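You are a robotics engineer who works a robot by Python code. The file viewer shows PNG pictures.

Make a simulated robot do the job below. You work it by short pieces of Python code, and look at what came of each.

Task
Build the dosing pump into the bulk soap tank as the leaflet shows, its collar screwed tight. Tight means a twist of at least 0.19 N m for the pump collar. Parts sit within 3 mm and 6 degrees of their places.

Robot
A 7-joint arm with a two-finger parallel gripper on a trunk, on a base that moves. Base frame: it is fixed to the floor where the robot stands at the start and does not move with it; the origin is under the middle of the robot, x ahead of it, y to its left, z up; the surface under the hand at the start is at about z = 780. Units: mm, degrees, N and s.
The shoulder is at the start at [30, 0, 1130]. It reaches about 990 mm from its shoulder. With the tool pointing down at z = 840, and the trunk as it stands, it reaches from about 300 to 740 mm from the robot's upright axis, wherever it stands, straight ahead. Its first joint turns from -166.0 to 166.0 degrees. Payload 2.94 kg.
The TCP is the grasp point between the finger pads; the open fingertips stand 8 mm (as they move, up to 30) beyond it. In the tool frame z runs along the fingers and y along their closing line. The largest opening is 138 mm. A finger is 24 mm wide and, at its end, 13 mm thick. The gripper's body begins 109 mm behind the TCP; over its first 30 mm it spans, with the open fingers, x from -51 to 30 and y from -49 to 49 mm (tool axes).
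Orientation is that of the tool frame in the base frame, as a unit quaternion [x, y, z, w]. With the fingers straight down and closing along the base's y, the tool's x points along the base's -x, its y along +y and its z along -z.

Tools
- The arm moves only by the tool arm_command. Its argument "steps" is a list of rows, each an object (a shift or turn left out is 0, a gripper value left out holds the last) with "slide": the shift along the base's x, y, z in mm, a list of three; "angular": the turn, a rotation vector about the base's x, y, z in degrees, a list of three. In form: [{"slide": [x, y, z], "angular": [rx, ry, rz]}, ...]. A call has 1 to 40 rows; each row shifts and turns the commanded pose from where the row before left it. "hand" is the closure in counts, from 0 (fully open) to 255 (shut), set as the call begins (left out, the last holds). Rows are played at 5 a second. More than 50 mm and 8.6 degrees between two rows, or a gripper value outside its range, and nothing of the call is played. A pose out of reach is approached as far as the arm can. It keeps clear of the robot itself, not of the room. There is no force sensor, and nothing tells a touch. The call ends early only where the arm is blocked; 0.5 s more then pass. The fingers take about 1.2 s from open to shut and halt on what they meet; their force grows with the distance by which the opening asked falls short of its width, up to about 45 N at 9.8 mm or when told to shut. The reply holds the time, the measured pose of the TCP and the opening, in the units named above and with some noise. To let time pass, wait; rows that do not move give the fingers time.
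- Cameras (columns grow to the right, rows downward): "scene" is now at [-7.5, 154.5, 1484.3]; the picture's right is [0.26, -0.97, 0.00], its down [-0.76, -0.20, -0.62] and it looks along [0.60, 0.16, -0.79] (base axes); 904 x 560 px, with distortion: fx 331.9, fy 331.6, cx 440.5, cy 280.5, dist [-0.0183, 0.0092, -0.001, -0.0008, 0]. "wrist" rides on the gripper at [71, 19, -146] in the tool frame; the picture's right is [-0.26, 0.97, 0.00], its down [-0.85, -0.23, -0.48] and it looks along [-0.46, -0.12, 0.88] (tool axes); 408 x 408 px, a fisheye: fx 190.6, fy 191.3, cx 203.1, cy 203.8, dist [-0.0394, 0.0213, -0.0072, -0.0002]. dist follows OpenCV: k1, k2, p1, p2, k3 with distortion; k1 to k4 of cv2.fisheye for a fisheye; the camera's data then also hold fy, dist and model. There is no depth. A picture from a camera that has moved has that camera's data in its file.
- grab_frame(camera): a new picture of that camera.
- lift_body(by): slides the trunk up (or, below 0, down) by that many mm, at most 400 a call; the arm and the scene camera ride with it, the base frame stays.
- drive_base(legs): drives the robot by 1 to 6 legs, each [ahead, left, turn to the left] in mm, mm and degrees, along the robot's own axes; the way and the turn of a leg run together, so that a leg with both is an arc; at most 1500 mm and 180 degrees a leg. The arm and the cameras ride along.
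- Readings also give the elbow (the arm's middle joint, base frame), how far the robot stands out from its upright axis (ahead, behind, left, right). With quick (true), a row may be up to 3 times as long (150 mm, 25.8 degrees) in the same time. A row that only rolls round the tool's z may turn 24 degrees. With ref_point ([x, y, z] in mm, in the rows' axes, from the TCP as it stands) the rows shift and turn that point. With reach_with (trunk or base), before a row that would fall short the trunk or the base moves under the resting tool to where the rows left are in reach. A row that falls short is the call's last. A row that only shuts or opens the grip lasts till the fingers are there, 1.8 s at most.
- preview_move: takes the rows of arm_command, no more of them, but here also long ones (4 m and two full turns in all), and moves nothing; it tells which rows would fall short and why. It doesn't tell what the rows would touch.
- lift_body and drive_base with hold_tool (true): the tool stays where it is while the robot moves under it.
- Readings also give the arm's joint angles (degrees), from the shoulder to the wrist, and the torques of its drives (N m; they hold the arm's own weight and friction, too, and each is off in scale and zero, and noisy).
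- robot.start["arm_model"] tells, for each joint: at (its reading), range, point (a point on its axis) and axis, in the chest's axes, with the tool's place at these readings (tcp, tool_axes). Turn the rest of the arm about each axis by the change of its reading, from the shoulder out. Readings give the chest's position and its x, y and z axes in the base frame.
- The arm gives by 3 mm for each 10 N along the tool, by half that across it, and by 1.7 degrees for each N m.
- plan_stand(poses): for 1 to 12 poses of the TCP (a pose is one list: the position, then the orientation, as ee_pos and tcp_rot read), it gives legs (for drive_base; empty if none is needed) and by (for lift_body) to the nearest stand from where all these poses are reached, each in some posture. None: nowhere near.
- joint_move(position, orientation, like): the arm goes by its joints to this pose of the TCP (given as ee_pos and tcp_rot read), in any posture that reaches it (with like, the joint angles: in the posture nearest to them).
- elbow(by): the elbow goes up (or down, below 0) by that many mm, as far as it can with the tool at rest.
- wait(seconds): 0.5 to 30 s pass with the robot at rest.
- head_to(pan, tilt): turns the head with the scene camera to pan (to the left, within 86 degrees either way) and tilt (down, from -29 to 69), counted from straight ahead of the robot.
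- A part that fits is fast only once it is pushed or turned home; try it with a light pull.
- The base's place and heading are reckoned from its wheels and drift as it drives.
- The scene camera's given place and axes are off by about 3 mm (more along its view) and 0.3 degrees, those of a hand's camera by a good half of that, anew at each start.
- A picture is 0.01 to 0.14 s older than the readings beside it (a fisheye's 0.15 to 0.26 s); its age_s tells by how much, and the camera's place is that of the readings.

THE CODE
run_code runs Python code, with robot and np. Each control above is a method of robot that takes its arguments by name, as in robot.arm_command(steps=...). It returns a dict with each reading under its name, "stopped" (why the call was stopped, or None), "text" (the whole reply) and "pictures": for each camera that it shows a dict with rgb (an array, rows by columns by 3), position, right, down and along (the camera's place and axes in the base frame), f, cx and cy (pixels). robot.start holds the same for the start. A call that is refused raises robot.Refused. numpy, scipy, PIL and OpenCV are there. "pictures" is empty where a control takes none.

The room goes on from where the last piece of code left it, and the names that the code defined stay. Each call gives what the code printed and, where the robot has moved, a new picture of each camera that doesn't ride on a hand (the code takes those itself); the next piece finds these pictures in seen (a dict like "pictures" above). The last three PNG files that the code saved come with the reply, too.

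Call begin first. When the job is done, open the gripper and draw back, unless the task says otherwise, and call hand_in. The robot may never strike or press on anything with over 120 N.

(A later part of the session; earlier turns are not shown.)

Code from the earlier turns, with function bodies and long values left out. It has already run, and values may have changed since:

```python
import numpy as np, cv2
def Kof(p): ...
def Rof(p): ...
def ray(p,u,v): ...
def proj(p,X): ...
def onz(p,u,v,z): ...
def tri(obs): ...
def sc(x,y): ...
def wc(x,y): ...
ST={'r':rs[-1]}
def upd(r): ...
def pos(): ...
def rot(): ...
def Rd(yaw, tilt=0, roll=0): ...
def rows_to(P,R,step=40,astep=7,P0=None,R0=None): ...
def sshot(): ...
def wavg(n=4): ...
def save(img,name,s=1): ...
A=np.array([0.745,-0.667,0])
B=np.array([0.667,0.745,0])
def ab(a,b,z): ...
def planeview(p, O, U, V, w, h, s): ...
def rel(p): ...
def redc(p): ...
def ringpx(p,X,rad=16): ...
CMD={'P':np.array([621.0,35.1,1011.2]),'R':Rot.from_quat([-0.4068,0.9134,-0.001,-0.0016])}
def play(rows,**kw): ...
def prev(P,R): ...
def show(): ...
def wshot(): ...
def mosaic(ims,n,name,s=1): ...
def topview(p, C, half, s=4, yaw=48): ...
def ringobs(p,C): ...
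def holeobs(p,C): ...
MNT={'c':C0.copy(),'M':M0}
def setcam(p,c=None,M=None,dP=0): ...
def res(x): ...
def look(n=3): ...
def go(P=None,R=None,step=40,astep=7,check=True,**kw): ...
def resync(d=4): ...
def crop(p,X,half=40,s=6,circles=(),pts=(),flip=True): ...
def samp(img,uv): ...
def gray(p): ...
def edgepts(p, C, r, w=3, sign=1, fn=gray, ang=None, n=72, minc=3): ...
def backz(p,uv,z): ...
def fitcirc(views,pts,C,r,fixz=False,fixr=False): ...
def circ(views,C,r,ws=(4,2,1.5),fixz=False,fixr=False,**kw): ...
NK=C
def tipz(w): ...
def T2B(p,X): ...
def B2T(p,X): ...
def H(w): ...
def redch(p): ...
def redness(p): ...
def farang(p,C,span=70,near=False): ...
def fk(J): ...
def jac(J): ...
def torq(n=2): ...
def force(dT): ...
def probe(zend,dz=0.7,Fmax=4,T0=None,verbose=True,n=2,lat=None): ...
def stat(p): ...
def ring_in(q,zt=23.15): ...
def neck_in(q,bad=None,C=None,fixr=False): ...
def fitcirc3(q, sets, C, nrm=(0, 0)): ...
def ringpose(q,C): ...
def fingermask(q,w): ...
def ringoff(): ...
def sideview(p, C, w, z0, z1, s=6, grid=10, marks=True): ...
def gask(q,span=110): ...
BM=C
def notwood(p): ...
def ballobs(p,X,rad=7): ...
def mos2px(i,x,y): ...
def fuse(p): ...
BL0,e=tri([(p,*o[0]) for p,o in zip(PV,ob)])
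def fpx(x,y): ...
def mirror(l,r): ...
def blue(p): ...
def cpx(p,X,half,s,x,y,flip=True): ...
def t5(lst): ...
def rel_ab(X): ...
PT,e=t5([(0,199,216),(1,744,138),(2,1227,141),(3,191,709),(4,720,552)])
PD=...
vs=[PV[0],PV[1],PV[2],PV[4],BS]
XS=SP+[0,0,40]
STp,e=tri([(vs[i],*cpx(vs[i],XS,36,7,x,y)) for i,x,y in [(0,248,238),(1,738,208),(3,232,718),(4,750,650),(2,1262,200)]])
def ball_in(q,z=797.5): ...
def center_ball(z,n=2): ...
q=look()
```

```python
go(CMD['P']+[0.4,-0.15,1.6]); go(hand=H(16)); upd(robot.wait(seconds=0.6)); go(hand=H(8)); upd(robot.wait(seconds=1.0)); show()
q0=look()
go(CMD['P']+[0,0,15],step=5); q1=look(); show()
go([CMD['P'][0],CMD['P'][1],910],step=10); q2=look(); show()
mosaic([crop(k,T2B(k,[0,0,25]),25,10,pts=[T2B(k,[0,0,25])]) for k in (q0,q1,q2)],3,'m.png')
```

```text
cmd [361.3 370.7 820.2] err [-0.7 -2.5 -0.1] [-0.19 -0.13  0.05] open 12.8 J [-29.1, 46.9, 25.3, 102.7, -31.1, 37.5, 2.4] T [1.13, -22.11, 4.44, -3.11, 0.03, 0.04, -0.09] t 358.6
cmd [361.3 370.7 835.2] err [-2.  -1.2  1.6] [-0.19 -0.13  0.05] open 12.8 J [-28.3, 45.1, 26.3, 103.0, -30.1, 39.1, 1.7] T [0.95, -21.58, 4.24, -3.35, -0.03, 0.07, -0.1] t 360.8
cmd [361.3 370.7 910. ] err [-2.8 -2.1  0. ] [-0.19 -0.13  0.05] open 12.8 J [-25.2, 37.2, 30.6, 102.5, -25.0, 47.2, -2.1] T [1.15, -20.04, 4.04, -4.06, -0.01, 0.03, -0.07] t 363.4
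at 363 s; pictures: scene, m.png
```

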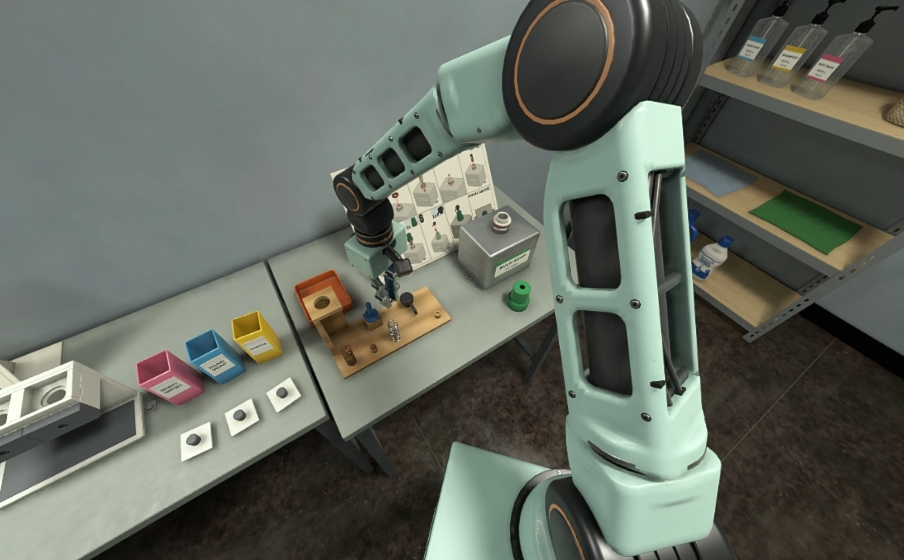

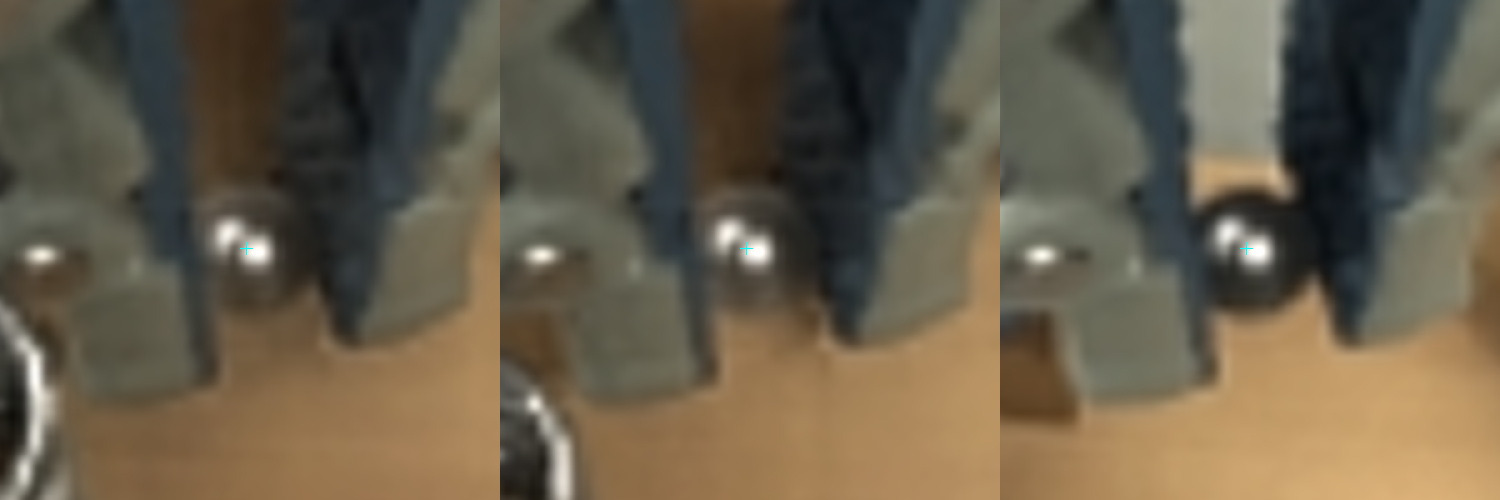

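```python
go([CMD['P'][0],CMD['P'][1],1020],step=20); go([BM[0],BM[1],1020],Rd(48),step=20)
BM=np.array([616.2,170.9,955.])
def mouth(q,bad=None,ang=None):
    C=BM.copy(); r=12.7
    for w in (3,1.5):
        uv=edgepts(q,C,r,w,1,gray,n=120,minc=6,ang=ang)
        if bad is not None: uv=uv[~bad[np.round(uv[:,1]).astype(int),np.round(uv[:,0]).astype(int)]]
        C,r,e=fitcirc([q],[uv],C,r,fixz=True,fixr=True)
    return C,e,len(uv)
go([BM[0],BM[1],1005],step=8); q=look(); stat(q); show()
m=mouth(q,fingermask(q,12.8),farang(q,BM,80,True)); print(m,m[0]-T2B(q,[0,0,25]))
save(crop(q,BM,36,12,circles=[(m[0],12.7)],pts=[T2B(q,[0,0,25])]),'m.png')
```

```text
fused [ 614.8   168.34 1004.29] dcmd [-1.4  -2.56 -0.71] tilt [0.06 0.01 0.16]
cmd [ 616.2  170.9 1005. ] err [-1.5 -2.2 -1.1] [ 0.   -0.    0.16] open 12.8 J [-2.2, 44.8, 24.7, 68.5, -18.2, 70.4, -21.6] T [1.09, -25.31, 3.38, -5.4, -0.02, 0.08, -0.07] t 370.3
(array([616.053, 171.04 , 955.   ]), np.float64(0.12232305348947392), 15) [  1.256   2.668 -24.287]
at 370 s; pictures: scene, m.png
```

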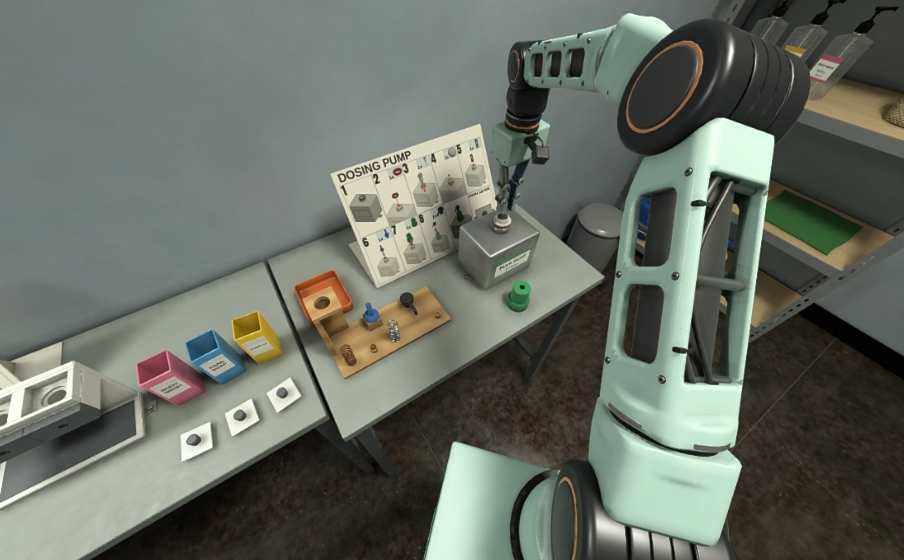

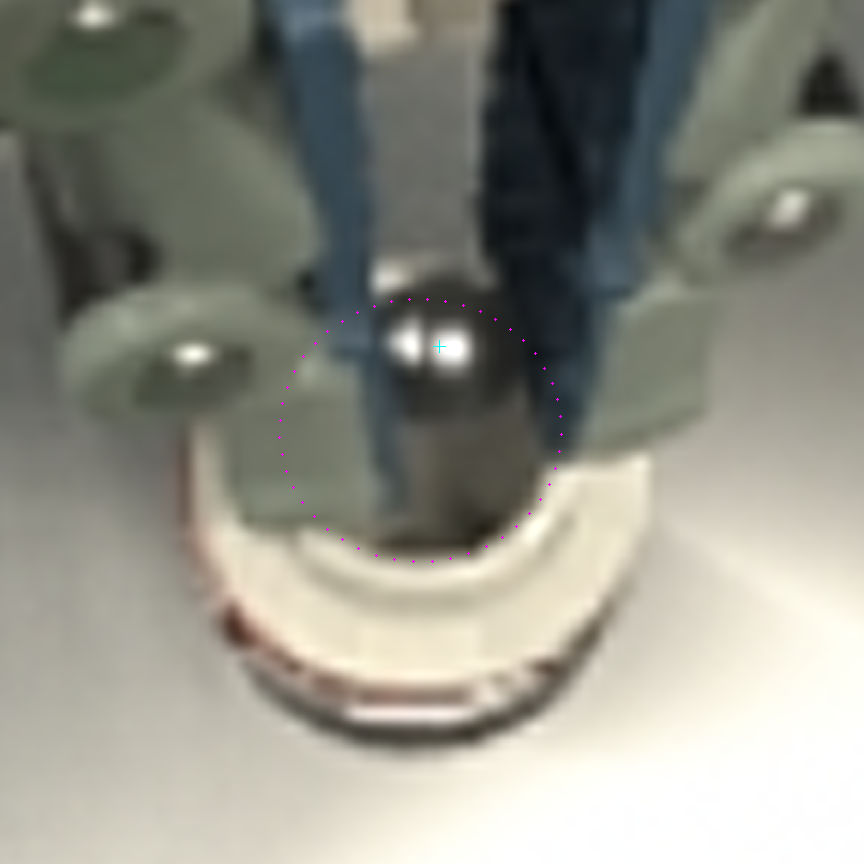

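```python
def sync(q,k=1.0): CMD['P']=CMD['P']+k*(q['fP']-q['cP'])
sync(q); go([BM[0],BM[1],992],step=6); q=look(); stat(q)
go([BM[0],BM[1],986.5],step=3); q0=look(); stat(q0)
print('offset',BM-T2B(q0,[0,0,25]))
if np.hypot(*(BM-T2B(q0,[0,0,25]))[:2])<2:
    go(hand=H(18)); upd(robot.wait(seconds=1.5)); show()
    go(CMD['P']+[0,0,15],hand=H(18),step=8); go(hand=H(70))
    # look straight down the bore
    Pc=np.array([BM[0],BM[1],1000])-Rd(48).apply(MNT['c'])*[1,1,0]
    go(Pc); q1=look()
    mosaic([crop(q0,BM,24,14),crop(q1,BM,24,14,circles=[(BM,12.7)])],2,'m.png')
```

```text
fused [615.48 171.93 992.48] dcmd [-0.72  1.03  0.48] tilt [-0.   -0.01  0.18]
fused [615.79 172.05 986.63] dcmd [-0.41  1.15  0.13] tilt [-0.    0.    0.18]
offset [ 0.411 -1.152 -6.626]
cmd [616.2 170.9 986.5] err [-0.8  1.   0.2] [ 0.   -0.    0.16] open 17.4 J [-2.7, 46.1, 24.3, 69.1, -18.5, 68.4, -21.1] T [1.19, -25.69, 3.74, -5.23, -0.05, 0.05, -0.1] t 375.2
at 378 s; pictures: scene, m.png
```

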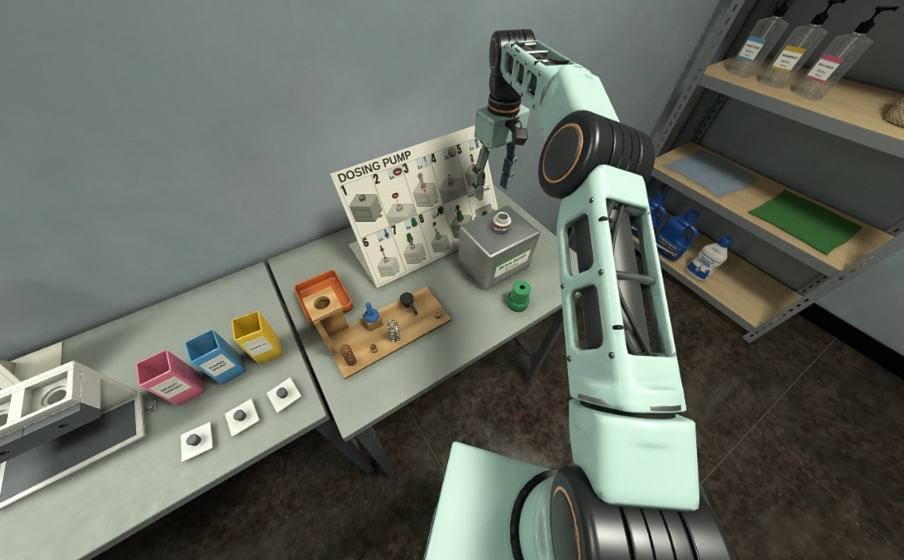

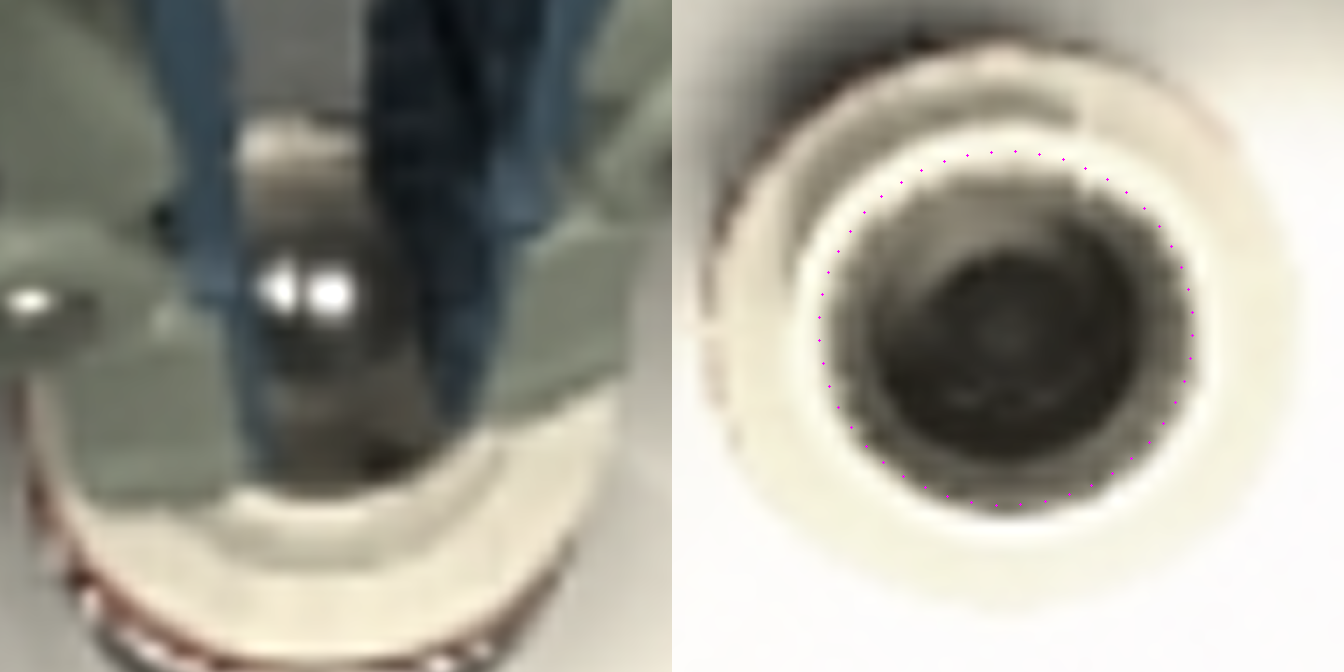

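```python
go(CMD['P']-[0,0,25],step=10); upd(robot.wait(seconds=0.5))
ims=[]
for i in range(8):
    upd(robot.wait(seconds=0.5)); q=setcam(wshot()); ims.append(q['rgb'].astype(float))
av=np.mean(ims,0); q['rgb']=np.clip((av-15)*3.5,0,255).astype(np.uint8)
save(crop(q,BM,18,24,circles=[(BM-[0,0,68],6.4)]),'m.png')
go([BM[0],BM[1],1020],Rd(48))
```

```text
at 385 s; pictures: scene, m.png
```

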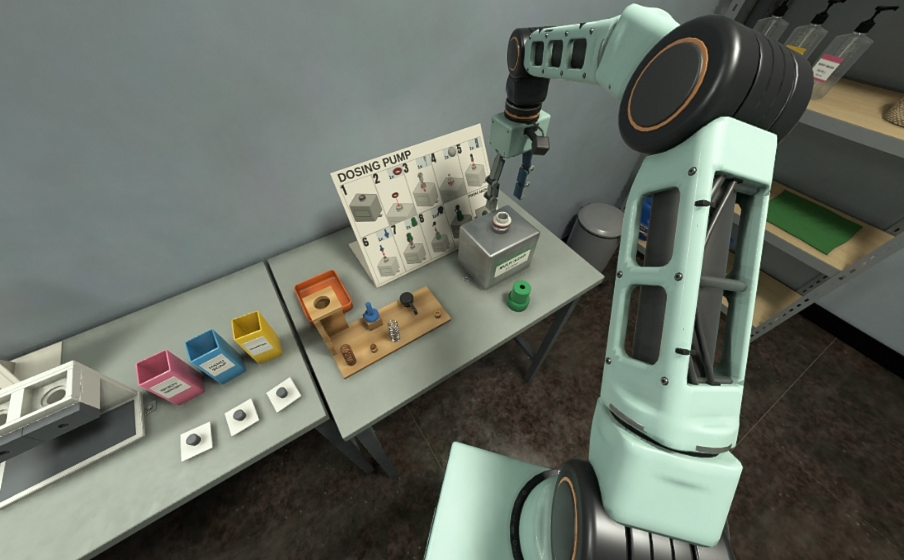

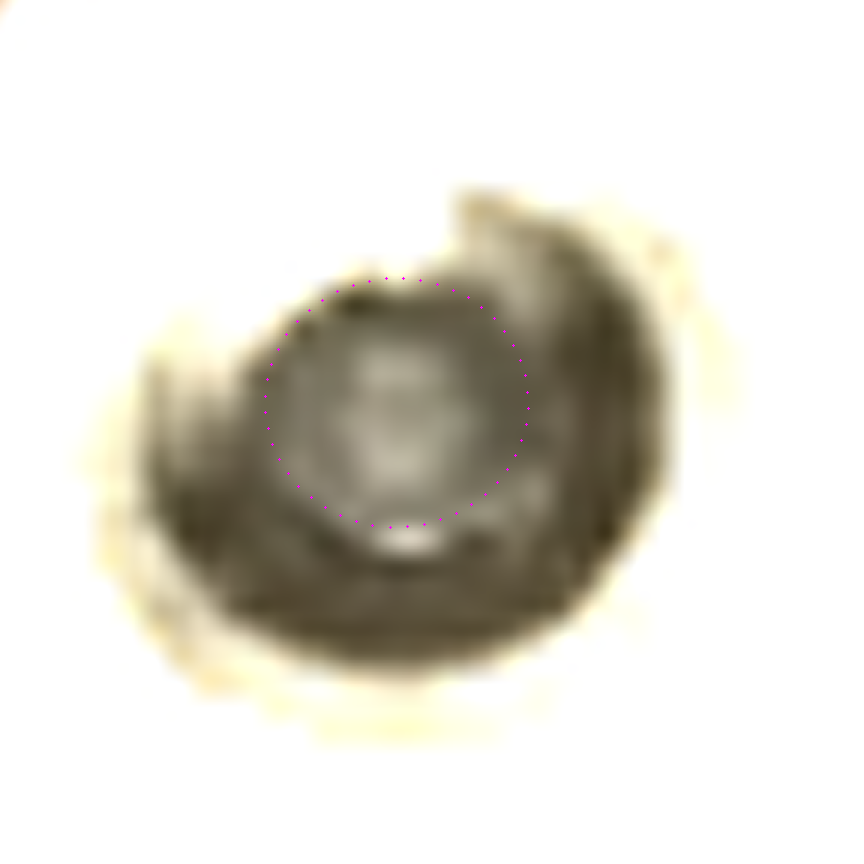

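```python
go([STp[0],STp[1],1020],Rd(48),hand=H(44)); go([STp[0],STp[1],910],step=20)
SV=[]
for yaw in (100,0,48):
    go([STp[0],STp[1],900],Rd(yaw)); q=look(); SV.append(q); stat(q)
mosaic([crop(k,STp-[0,0,15],26,10,circles=[(STp,10.8),([STp[0],STp[1],790],10.8,(0,255,0))]) for k in SV],3,'m.png')
```

```text
fused [320.03 353.61 900.02] dcmd [-0.25  1.05  0.02] tilt [-0.1  -0.03  0.25]
fused [319.82 352.75 900.09] dcmd [-0.47  0.2   0.09] tilt [ 0.11  0.18 -0.01]
fused [319.35 353.67 899.43] dcmd [-0.93  1.11 -0.57] tilt [0.02 0.21 0.05]
at 398 s; pictures: scene, m.png
```

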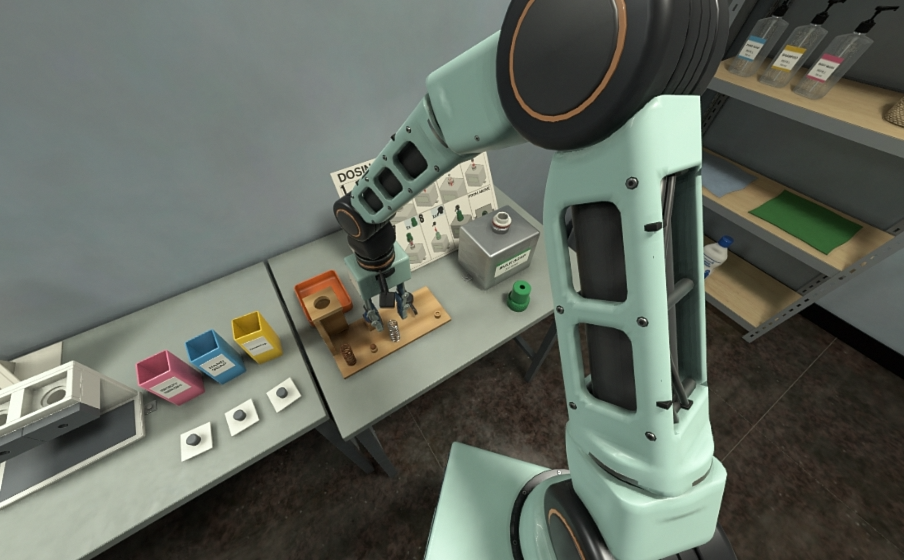

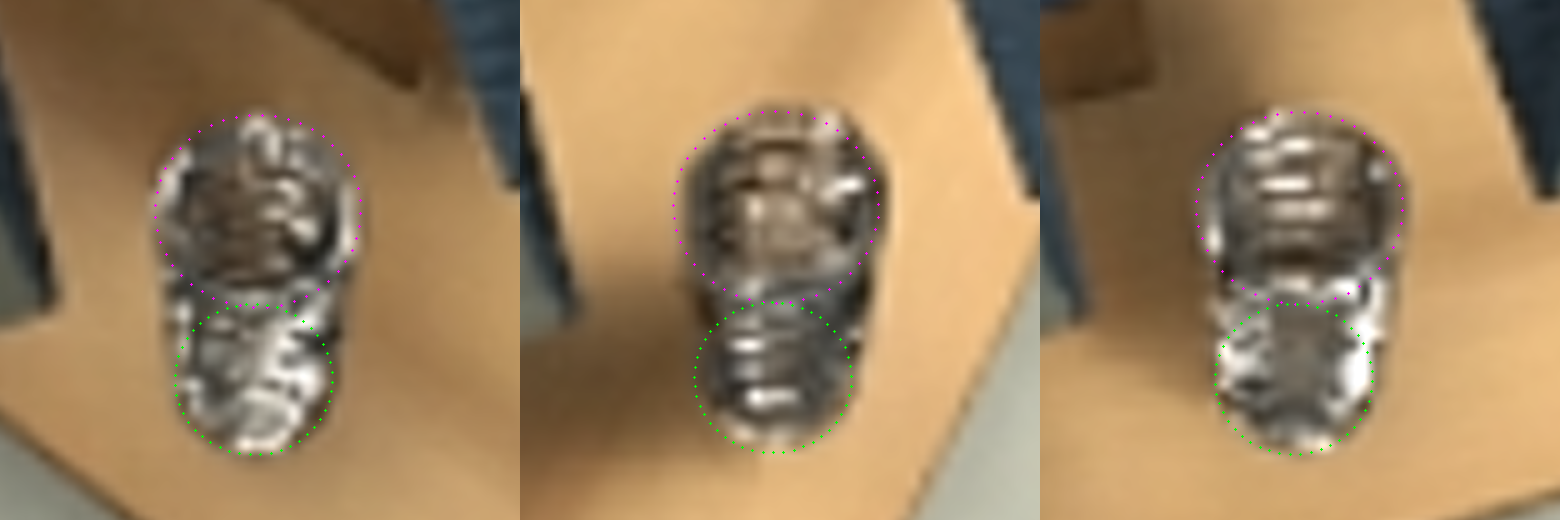

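```python
sync(q,0.8); SPc=np.array([320.5,352.2])
go([*SPc,890],hand=H(32),step=6); upd(robot.wait(seconds=0.5)); go([*SPc,876],step=5); q=look(); stat(q)
dd=SPc-q['fP'][:2]
if np.hypot(*dd)>0.7: go(CMD['P']+[*dd,0]); q=look(); stat(q)
T0=torq(2)
go(hand=H(25)); upd(robot.wait(seconds=0.6)); go(hand=H(17)); upd(robot.wait(seconds=1.0)); show(); q0=look()
for dz in (5,10,15):
    go(CMD['P']+[0,0,dz],step=5); print(CMD['P'][2],force(torq(2)-T0).round(1),ST['r']['opening'])
go(CMD['P']+[0,0,40],step=10); q1=look()
mosaic([crop(k,T2B(k,[0,0,40]),30,12,circles=[(T2B(k,[0,0,20]),10.8),(T2B(k,[0,0,86]),10.8,(0,255,0))]) for k in (q0,q1)],2,'m.png')
```

```text
fused [321.42 352.03 875.88] dcmd [ 0.92 -0.17 -0.12] tilt [-0.07  0.11  0.1 ]
fused [319.91 352.75 875.88] dcmd [ 0.33  0.38 -0.12] tilt [-0.08  0.19  0.02]
cmd [319.6 352.4 876. ] err [ 1.  -0.3 -0.1] [-0.05  0.1   0.05] open 22.1 J [-30.0, 35.7, 25.5, 111.3, -23.8, 38.3, 22.2] T [1.05, -19.17, 3.51, -3.53, -0.03, 0.08, -0.09] t 404.9
881.0000000000001 [ 0.1 -0.1  0.4] 22.1
891.0000000000001 [-0.1 -0.3  1. ] 22.1
906.0000000000001 [-0.  -0.1 -0.1] 22.1
at 411 s; pictures: scene, m.png
```

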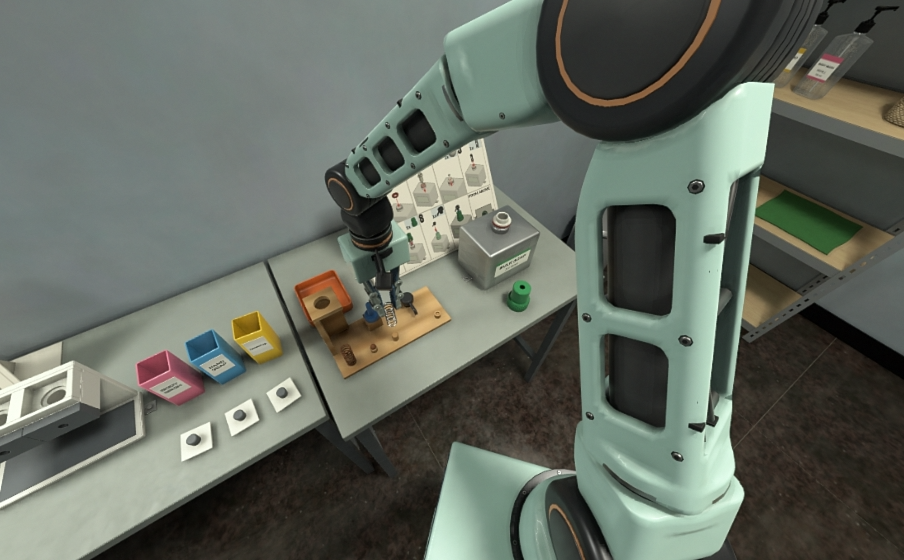

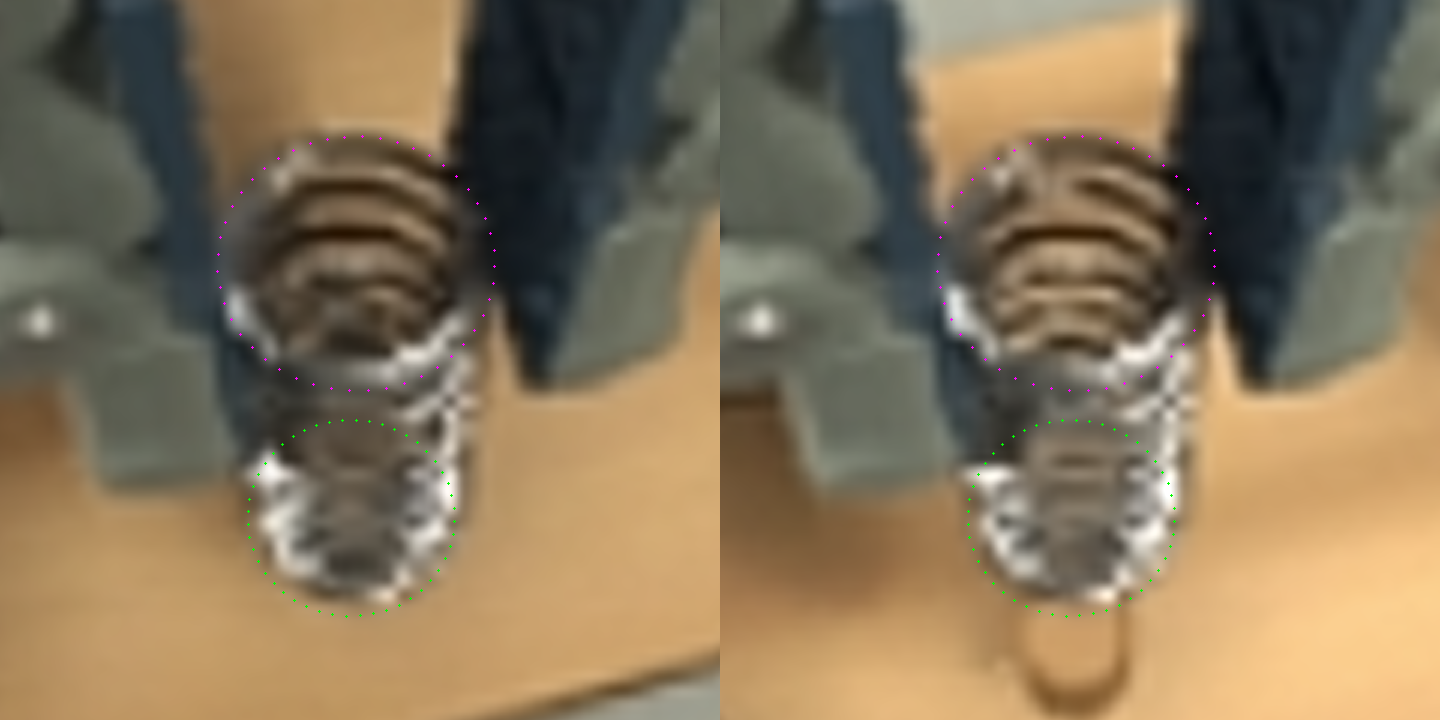

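```python
go([CMD['P'][0],CMD['P'][1],1075],step=20); go([BM[0],BM[1],1075],step=20)
Sb=np.array([-1.1,-0.4,86])
go([BM[0]+14*B[0],BM[1]+14*B[1],1065],step=8); q0=look(); stat(q0)
m=mouth(q0,None,farang(q0,BM,120,True)); print(m)
sync(q0); tgt=BM-Rd(48).apply(Sb)
go([tgt[0],tgt[1],1050],step=6); q=look(); stat(q); print('off',BM-T2B(q,Sb))
mosaic([crop(k,T2B(k,[0,0,60]),30,12,circles=[(T2B(k,[-0.3,-0.3,20]),10.8),(T2B(k,Sb),10.8,(0,255,0)),(BM,12.7,(0,255,255))]) for k in (q0,q)],2,'m.png')
```

```text
fused [ 625.67  181.69 1066.43] dcmd [0.13 0.36 1.43] tilt [0.06 0.11 0.02]
(array([615.316, 171.462, 955.   ]), np.float64(0.287938726415053), 30)
fused [ 616.93  169.89 1048.98] dcmd [ 1.76 -0.46 -1.02] tilt [-0.01  0.07  0.07]
off [-1.654  0.475 -7.979]
at 420 s; pictures: scene, m.png
```

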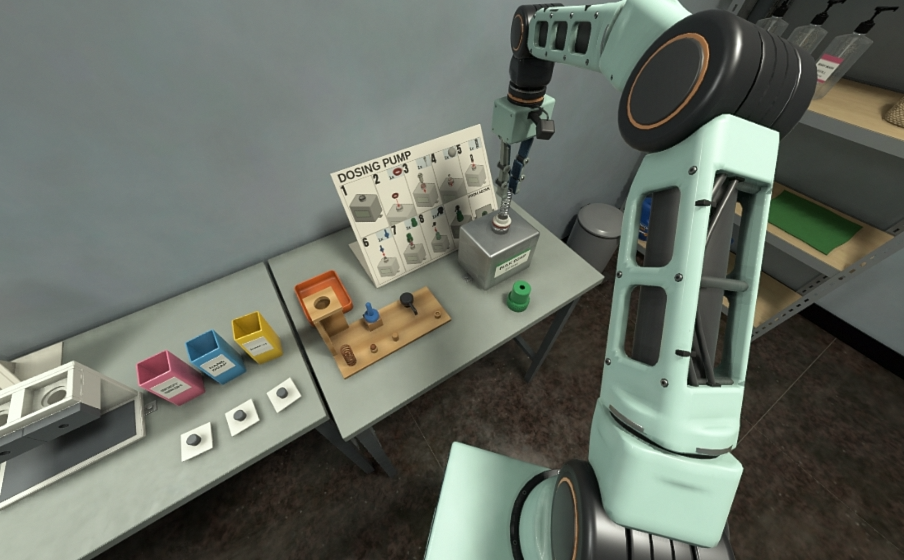

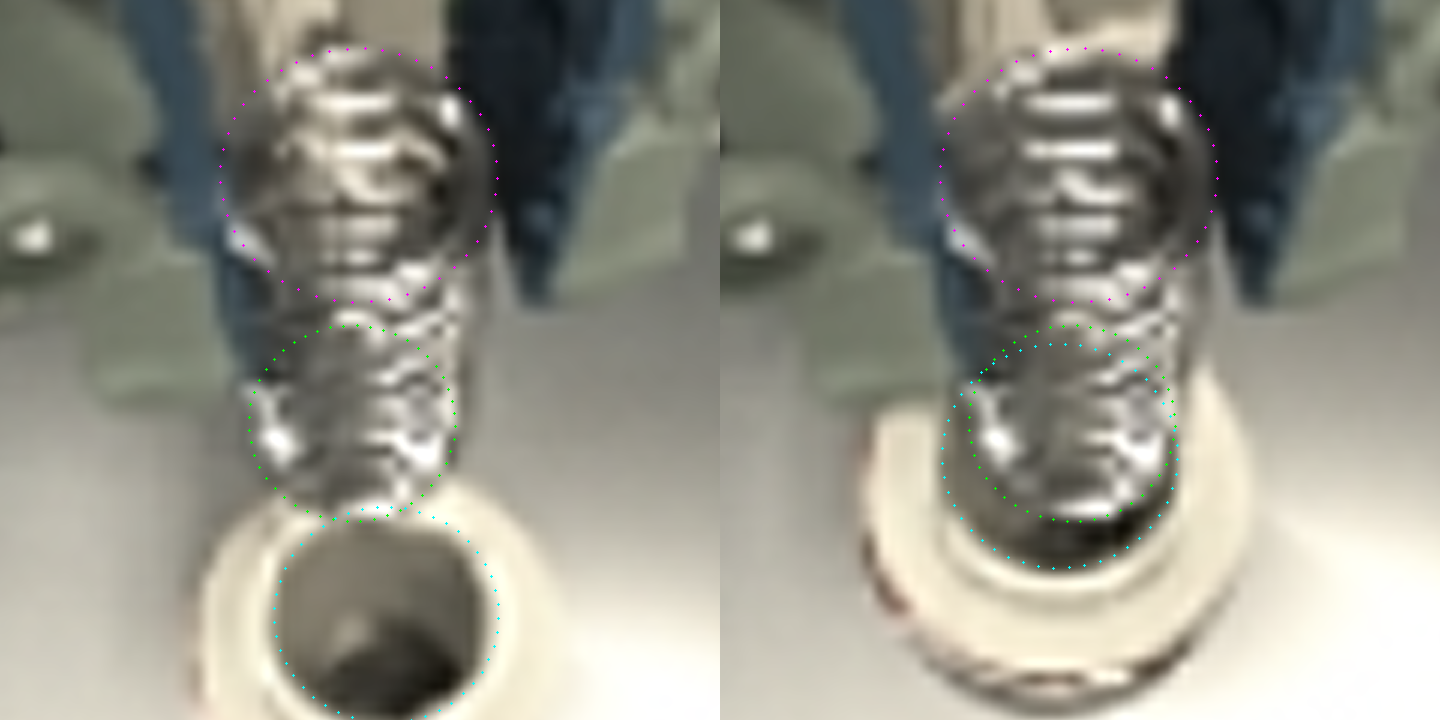

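```python
def springoff():
    q=look(); m=mouth(q,None,farang(q,BM,60,True)); d1=BM-T2B(q,Sb); d2=m[0]-T2B(q,Sb); print('off model',d1.round(2),'off seen',d2.round(2),m[1:]); return q,(d1+d2)/2
go(CMD['P']+[-1.7,0.6,-3]); q,dd=springoff()
if np.hypot(*dd[:2])>0.5: go(CMD['P']+[dd[0],dd[1],-2]); q,dd=springoff()
save(crop(q,T2B(q,[0,0,70]),24,16,circles=[(T2B(q,Sb),10.8,(0,255,0)),(BM,12.7,(0,255,255))]),'m.png')
```

```text
off model [ 1.07 -0.52 -4.66] off seen [ 0.12 -0.45 -4.66] (np.float64(0.0749186810902458), 30)
off model [ 0.35 -0.01 -2.46] off seen [-0.31  0.29 -2.46] (np.float64(0.11744941537459663), 30)
at 422 s; pictures: scene, m.png
```

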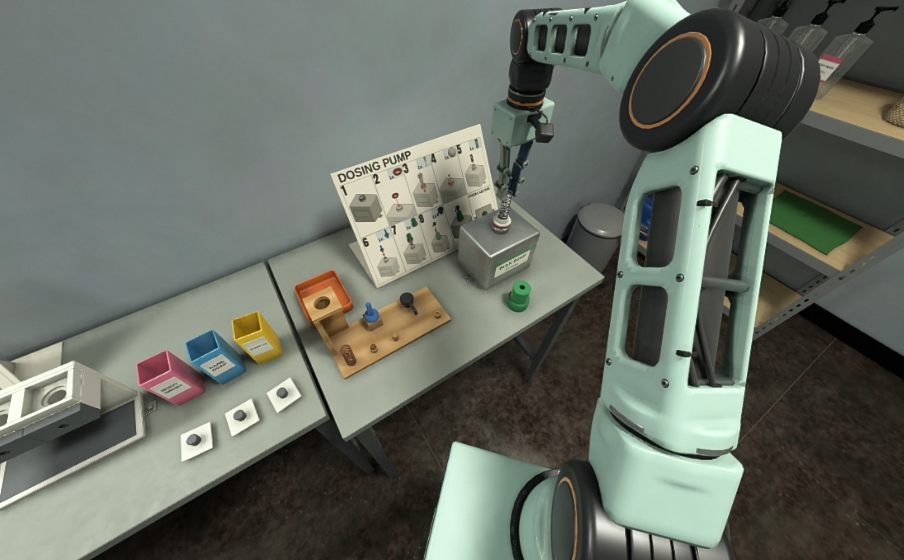

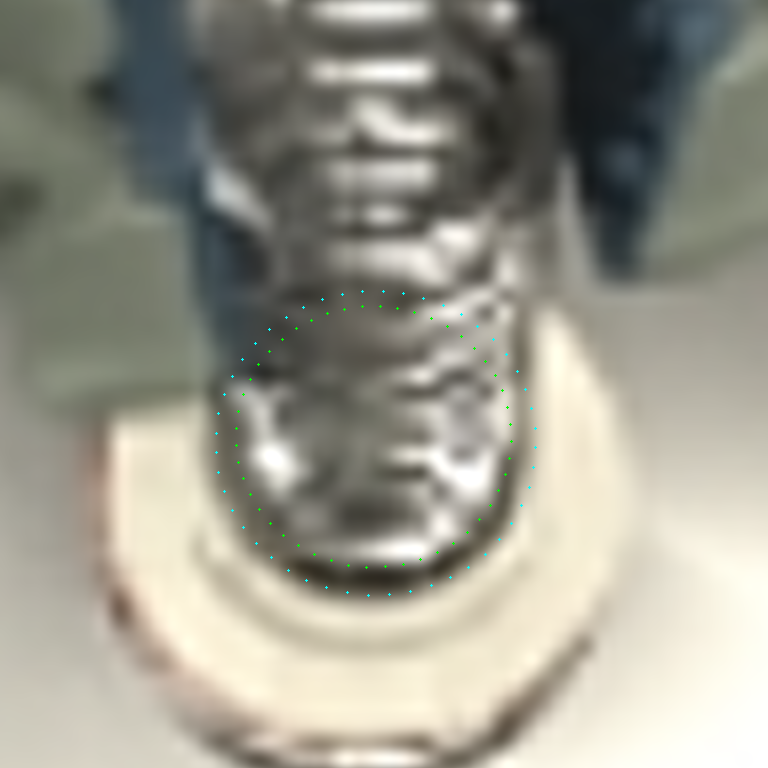

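```python
T0=torq(3)
o=probe(1035,dz=2,Fmax=2,T0=T0,lat=2.5)
if CMD['P'][2]<=1035.01:
    go(CMD['P']+[0.2,0.2,0]); o=probe(995,dz=5,Fmax=2,T0=T0,lat=2.5)
if CMD['P'][2]<=995.01: o=probe(987.5,dz=1.5,Fmax=2,T0=T0,lat=2.5)
q=look(); stat(q); save(crop(q,T2B(q,[0,0,25]),30,12,circles=[(T2B(q,[-0.3,-0.3,20]),10.8)]),'m.png')
```

```text
z 1043.0 meas 1041.7 F [-0.  -0.   0.6] dT [-0.12  0.48 -0.06  0.03 -0.   -0.   -0.02] w 22.1
z 1041.0 meas 1040.8 F [-0.2 -0.1  0.4] dT [-0.19  0.25  0.06  0.03 -0.01 -0.06 -0.02] w 22.1
z 1039.0 meas 1038.0 F [ 0.  -0.1  0.1] dT [ 0.19 -0.01  0.23  0.18  0.01 -0.01  0.01] w 22.1
z 1037.0 meas 1035.5 F [0.1 0.4 0.6] dT [ 0.15  0.39 -0.22  0.2  -0.09  0.07 -0.01] w 22.1
z 1035.0 meas 1034.4 F [ 0. -0. -0.] dT [-0.26 -0.03  0.13  0.05 -0.02  0.01 -0.  ] w 22.1
z 1030.0 meas 1029.7 F [-0.1 -0.1 -0.2] dT [-0.2  -0.23  0.14  0.05  0.   -0.04 -0.  ] w 22.1
z 1025.0 meas 1024.0 F [ 0.1 -0.1 -0.6] dT [-0.2  -0.48  0.16  0.01  0.01  0.02  0.01] w 22.1
z 1020.0 meas 1018.5 F [-0.1 -0.1 -0.2] dT [-0.07 -0.43  0.19  0.27 -0.01 -0.05 -0.  ] w 22.1
z 1015.0 meas 1013.1 F [-0.1 -0.  -0.2] dT [-0.18 -0.23  0.15  0.12 -0.04 -0.02 -0.  ] w 22.1
z 1010.0 meas 1007.6 F [ 0.  -0.  -0.6] dT [-0.09 -0.5   0.28  0.05 -0.02 -0.01  0.02] w 22.1
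z 1005.0 meas 1003.3 F [-0.1 -0.1 -0.1] dT [-0.07 -0.25  0.15  0.19 -0.   -0.04  0.02] w 22.1
z 1000.0 meas 997.7 F [-0.2 -0.   0.1] dT [-0.36 -0.01  0.    0.02 -0.05 -0.04  0.04] w 22.1
z 995.0 meas 992.6 F [-0.1 -0.2  0.1] dT [-0.29 -0.35  0.23  0.48 -0.02 -0.07  0.02] w 22.1
z 993.5 meas 992.3 F [-0.1 -0.1 -0.3] dT [-0.09 -0.38  0.14  0.15 -0.03 -0.05  0.01] w 22.1
z 992.0 meas 990.5 F [-0. -0. -0.] dT [ 0.1  -0.28  0.4   0.44 -0.04 -0.03 -0.  ] w 22.1
z 990.5 meas 990.6 F [ 0.2 -0.5  2.2] dT [-0.61  1.32  0.22  0.8   0.11 -0.01  0.  ] w 22.1
fused [615.2  170.82 990.41] dcmd [ 0.93  0.16 -0.09] tilt [-0.06  0.06  0.07]
at 440 s; pictures: scene, m.png
```

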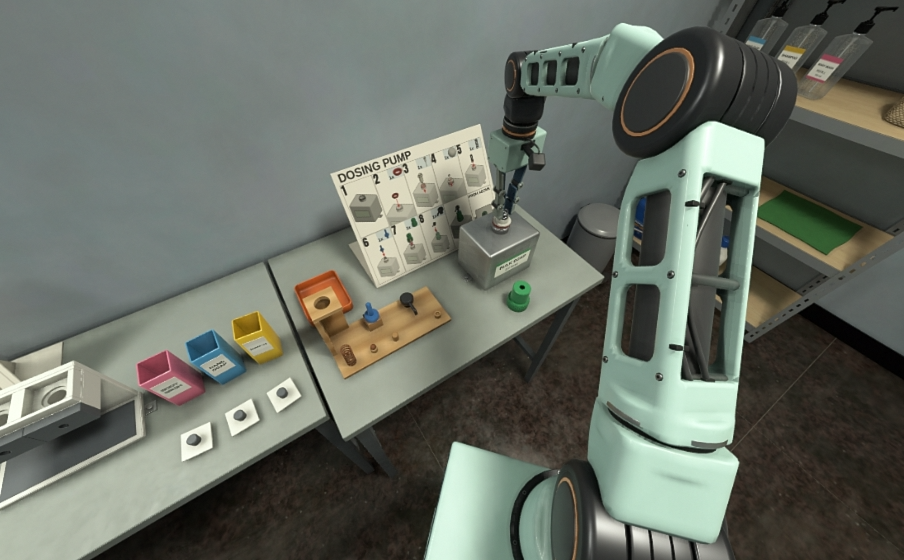

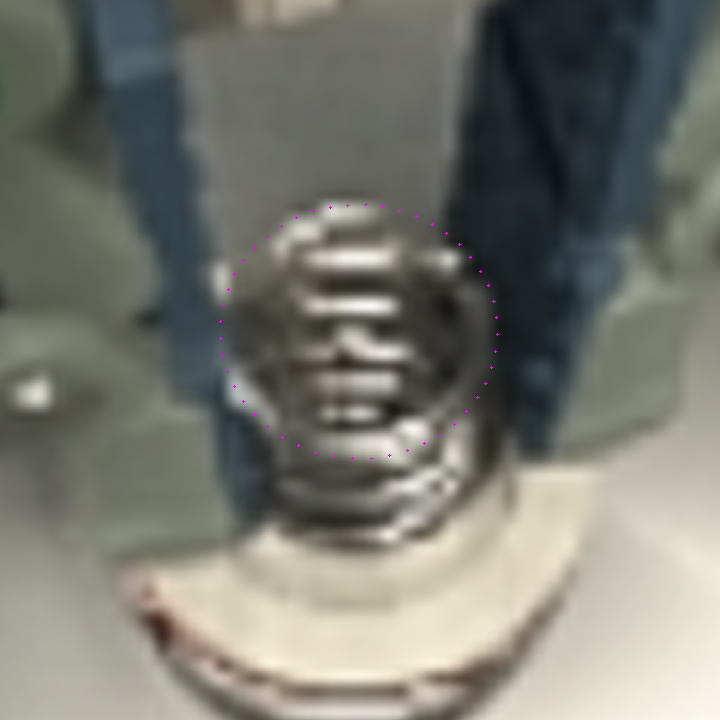

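```python
go(CMD['P']+[0,0,0.8]); go(hand=H(27)); upd(robot.wait(seconds=0.8)); go(hand=H(50)); upd(robot.wait(seconds=0.6))
go([CMD['P'][0],CMD['P'][1],1030],step=10); go(hand=0)
go((NK[0]-35*B[0],NK[1]-35*B[1],1010),Rd(48,30))
go((NK[0]-35*B[0],NK[1]-35*B[1],975),Rd(48,60)); q=look(); QS=q
go((NK[0]-35*B[0],NK[1]-35*B[1],1010),Rd(48,30)); go([616,171.7,1050],Rd(48))
save(sideview(q,BM,40,910,990,10),'m.png')
```

```text
at 452 s; pictures: scene, m.png
```

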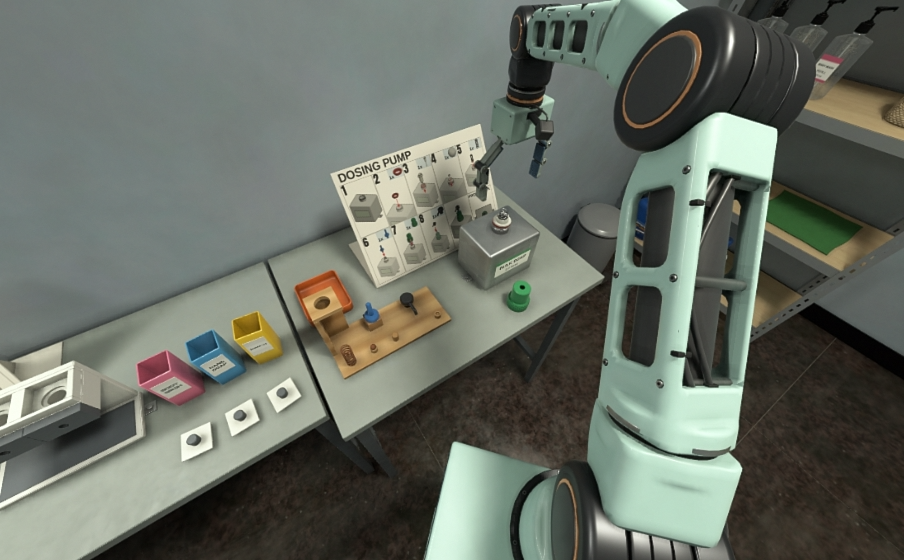

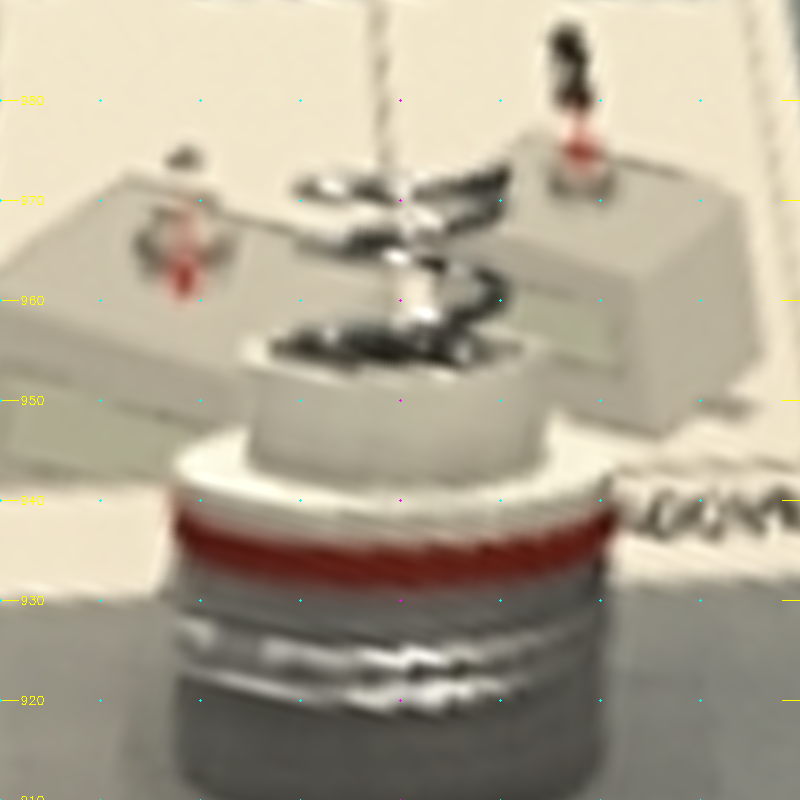

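```python
go([PT[0],PT[1],1050],Rd(48),hand=H(40)); go([PT[0],PT[1],925],step=20)
QV=[]
for yaw in (100,20,48):
    go([PT[0],PT[1],915],Rd(yaw)); q=look(); QV.append(q); stat(q)
C=PD.copy(); r=17
for w in (2.5,1.5):
    pts=[edgepts(v,C,r,w,-1,blue,np.r_[farang(v,C,100)[:8],farang(v,C,100)[-8:]],minc=5) for v in QV]; C,r,e=fitcirc(QV,pts,C,r,fixz=True)
print(C,r,e)
mosaic([crop(k,PD+[0,0,15],26,10,circles=[(PD,17),(PT,5.8,(0,255,0)),(PD-[0,0,12],17,(0,255,255))]) for k in QV],3,'m.png')
```

```text
fused [347.66 418.08 914.91] dcmd [ 2.13  0.72 -0.09] tilt [-0.04  0.16  0.05]
fused [346.38 418.03 914.56] dcmd [ 0.84  0.67 -0.44] tilt [0.21 0.12 0.06]
fused [346.8  417.69 914.47] dcmd [ 1.26  0.33 -0.53] tilt [ 0.21  0.04 -0.12]
[345.645 416.971 829.917] 16.730504959119095 0.10558705708200833
at 464 s; pictures: scene, m.png
```

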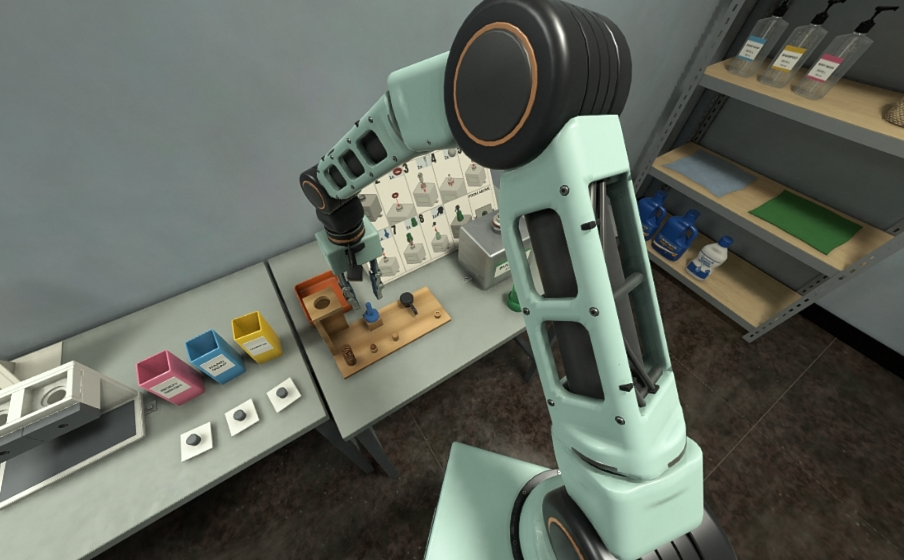

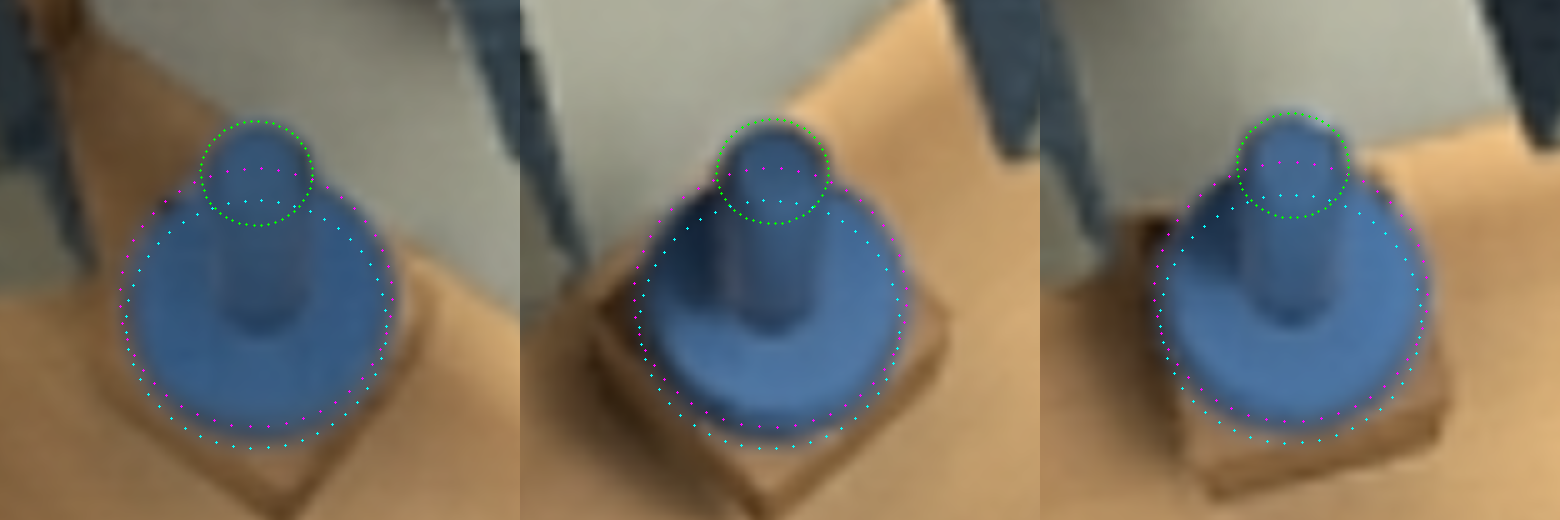

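```python
sync(q,0.8); Pc=np.array([345.6,417.1])
go([*Pc,905],hand=H(24),step=6); upd(robot.wait(seconds=0.5)); go([*Pc,880],step=6); q=look(); stat(q)
dd=Pc-q['fP'][:2]
if np.hypot(*dd)>0.7: go(CMD['P']+[*dd,0]); q=look(); stat(q)
T0=torq(2)
go(hand=H(15)); upd(robot.wait(seconds=0.6)); go(hand=H(6)); upd(robot.wait(seconds=1.0)); show(); q0=look(); stat(q0)
for dz in (5,10,15):
    go(CMD['P']+[0,0,dz],step=5); print(CMD['P'][2],force(torq(2)-T0).round(1),ST['r']['opening'])
go(CMD['P']+[0,0,30],step=10); q1=look()
mosaic([crop(k,T2B(k,[0,0,45]),30,12,circles=[(T2B(k,[0,0,50]),16.8),(T2B(k,[0,0,7.5]),5.8,(0,255,0))]) for k in (q0,q1)],2,'m.png')
```

```text
fused [345.89 416.56 879.99] dcmd [ 0.29 -0.54 -0.01] tilt [ 0.27  0.05 -0.13]
cmd [345.6 417.1 880. ] err [-0.1 -0.8  0.5] [ 0.26 -0.01 -0.1 ] open 11.9 J [-35.6, 42.3, 23.5, 96.8, -21.9, 45.4, 21.3] T [1.01, -22.31, 3.61, -4.13, -0.03, 0.09, -0.12] t 469.9
fused [345.89 416.58 879.99] dcmd [ 0.29 -0.52 -0.01] tilt [ 0.26  0.05 -0.13]
885.0 [ 0.2  0.1 -0.3] 11.9
895.0 [-0.  -0.3  0.7] 11.9
910.0 [-0.1 -0.1  0.5] 11.9
at 476 s; pictures: scene, m.png
```

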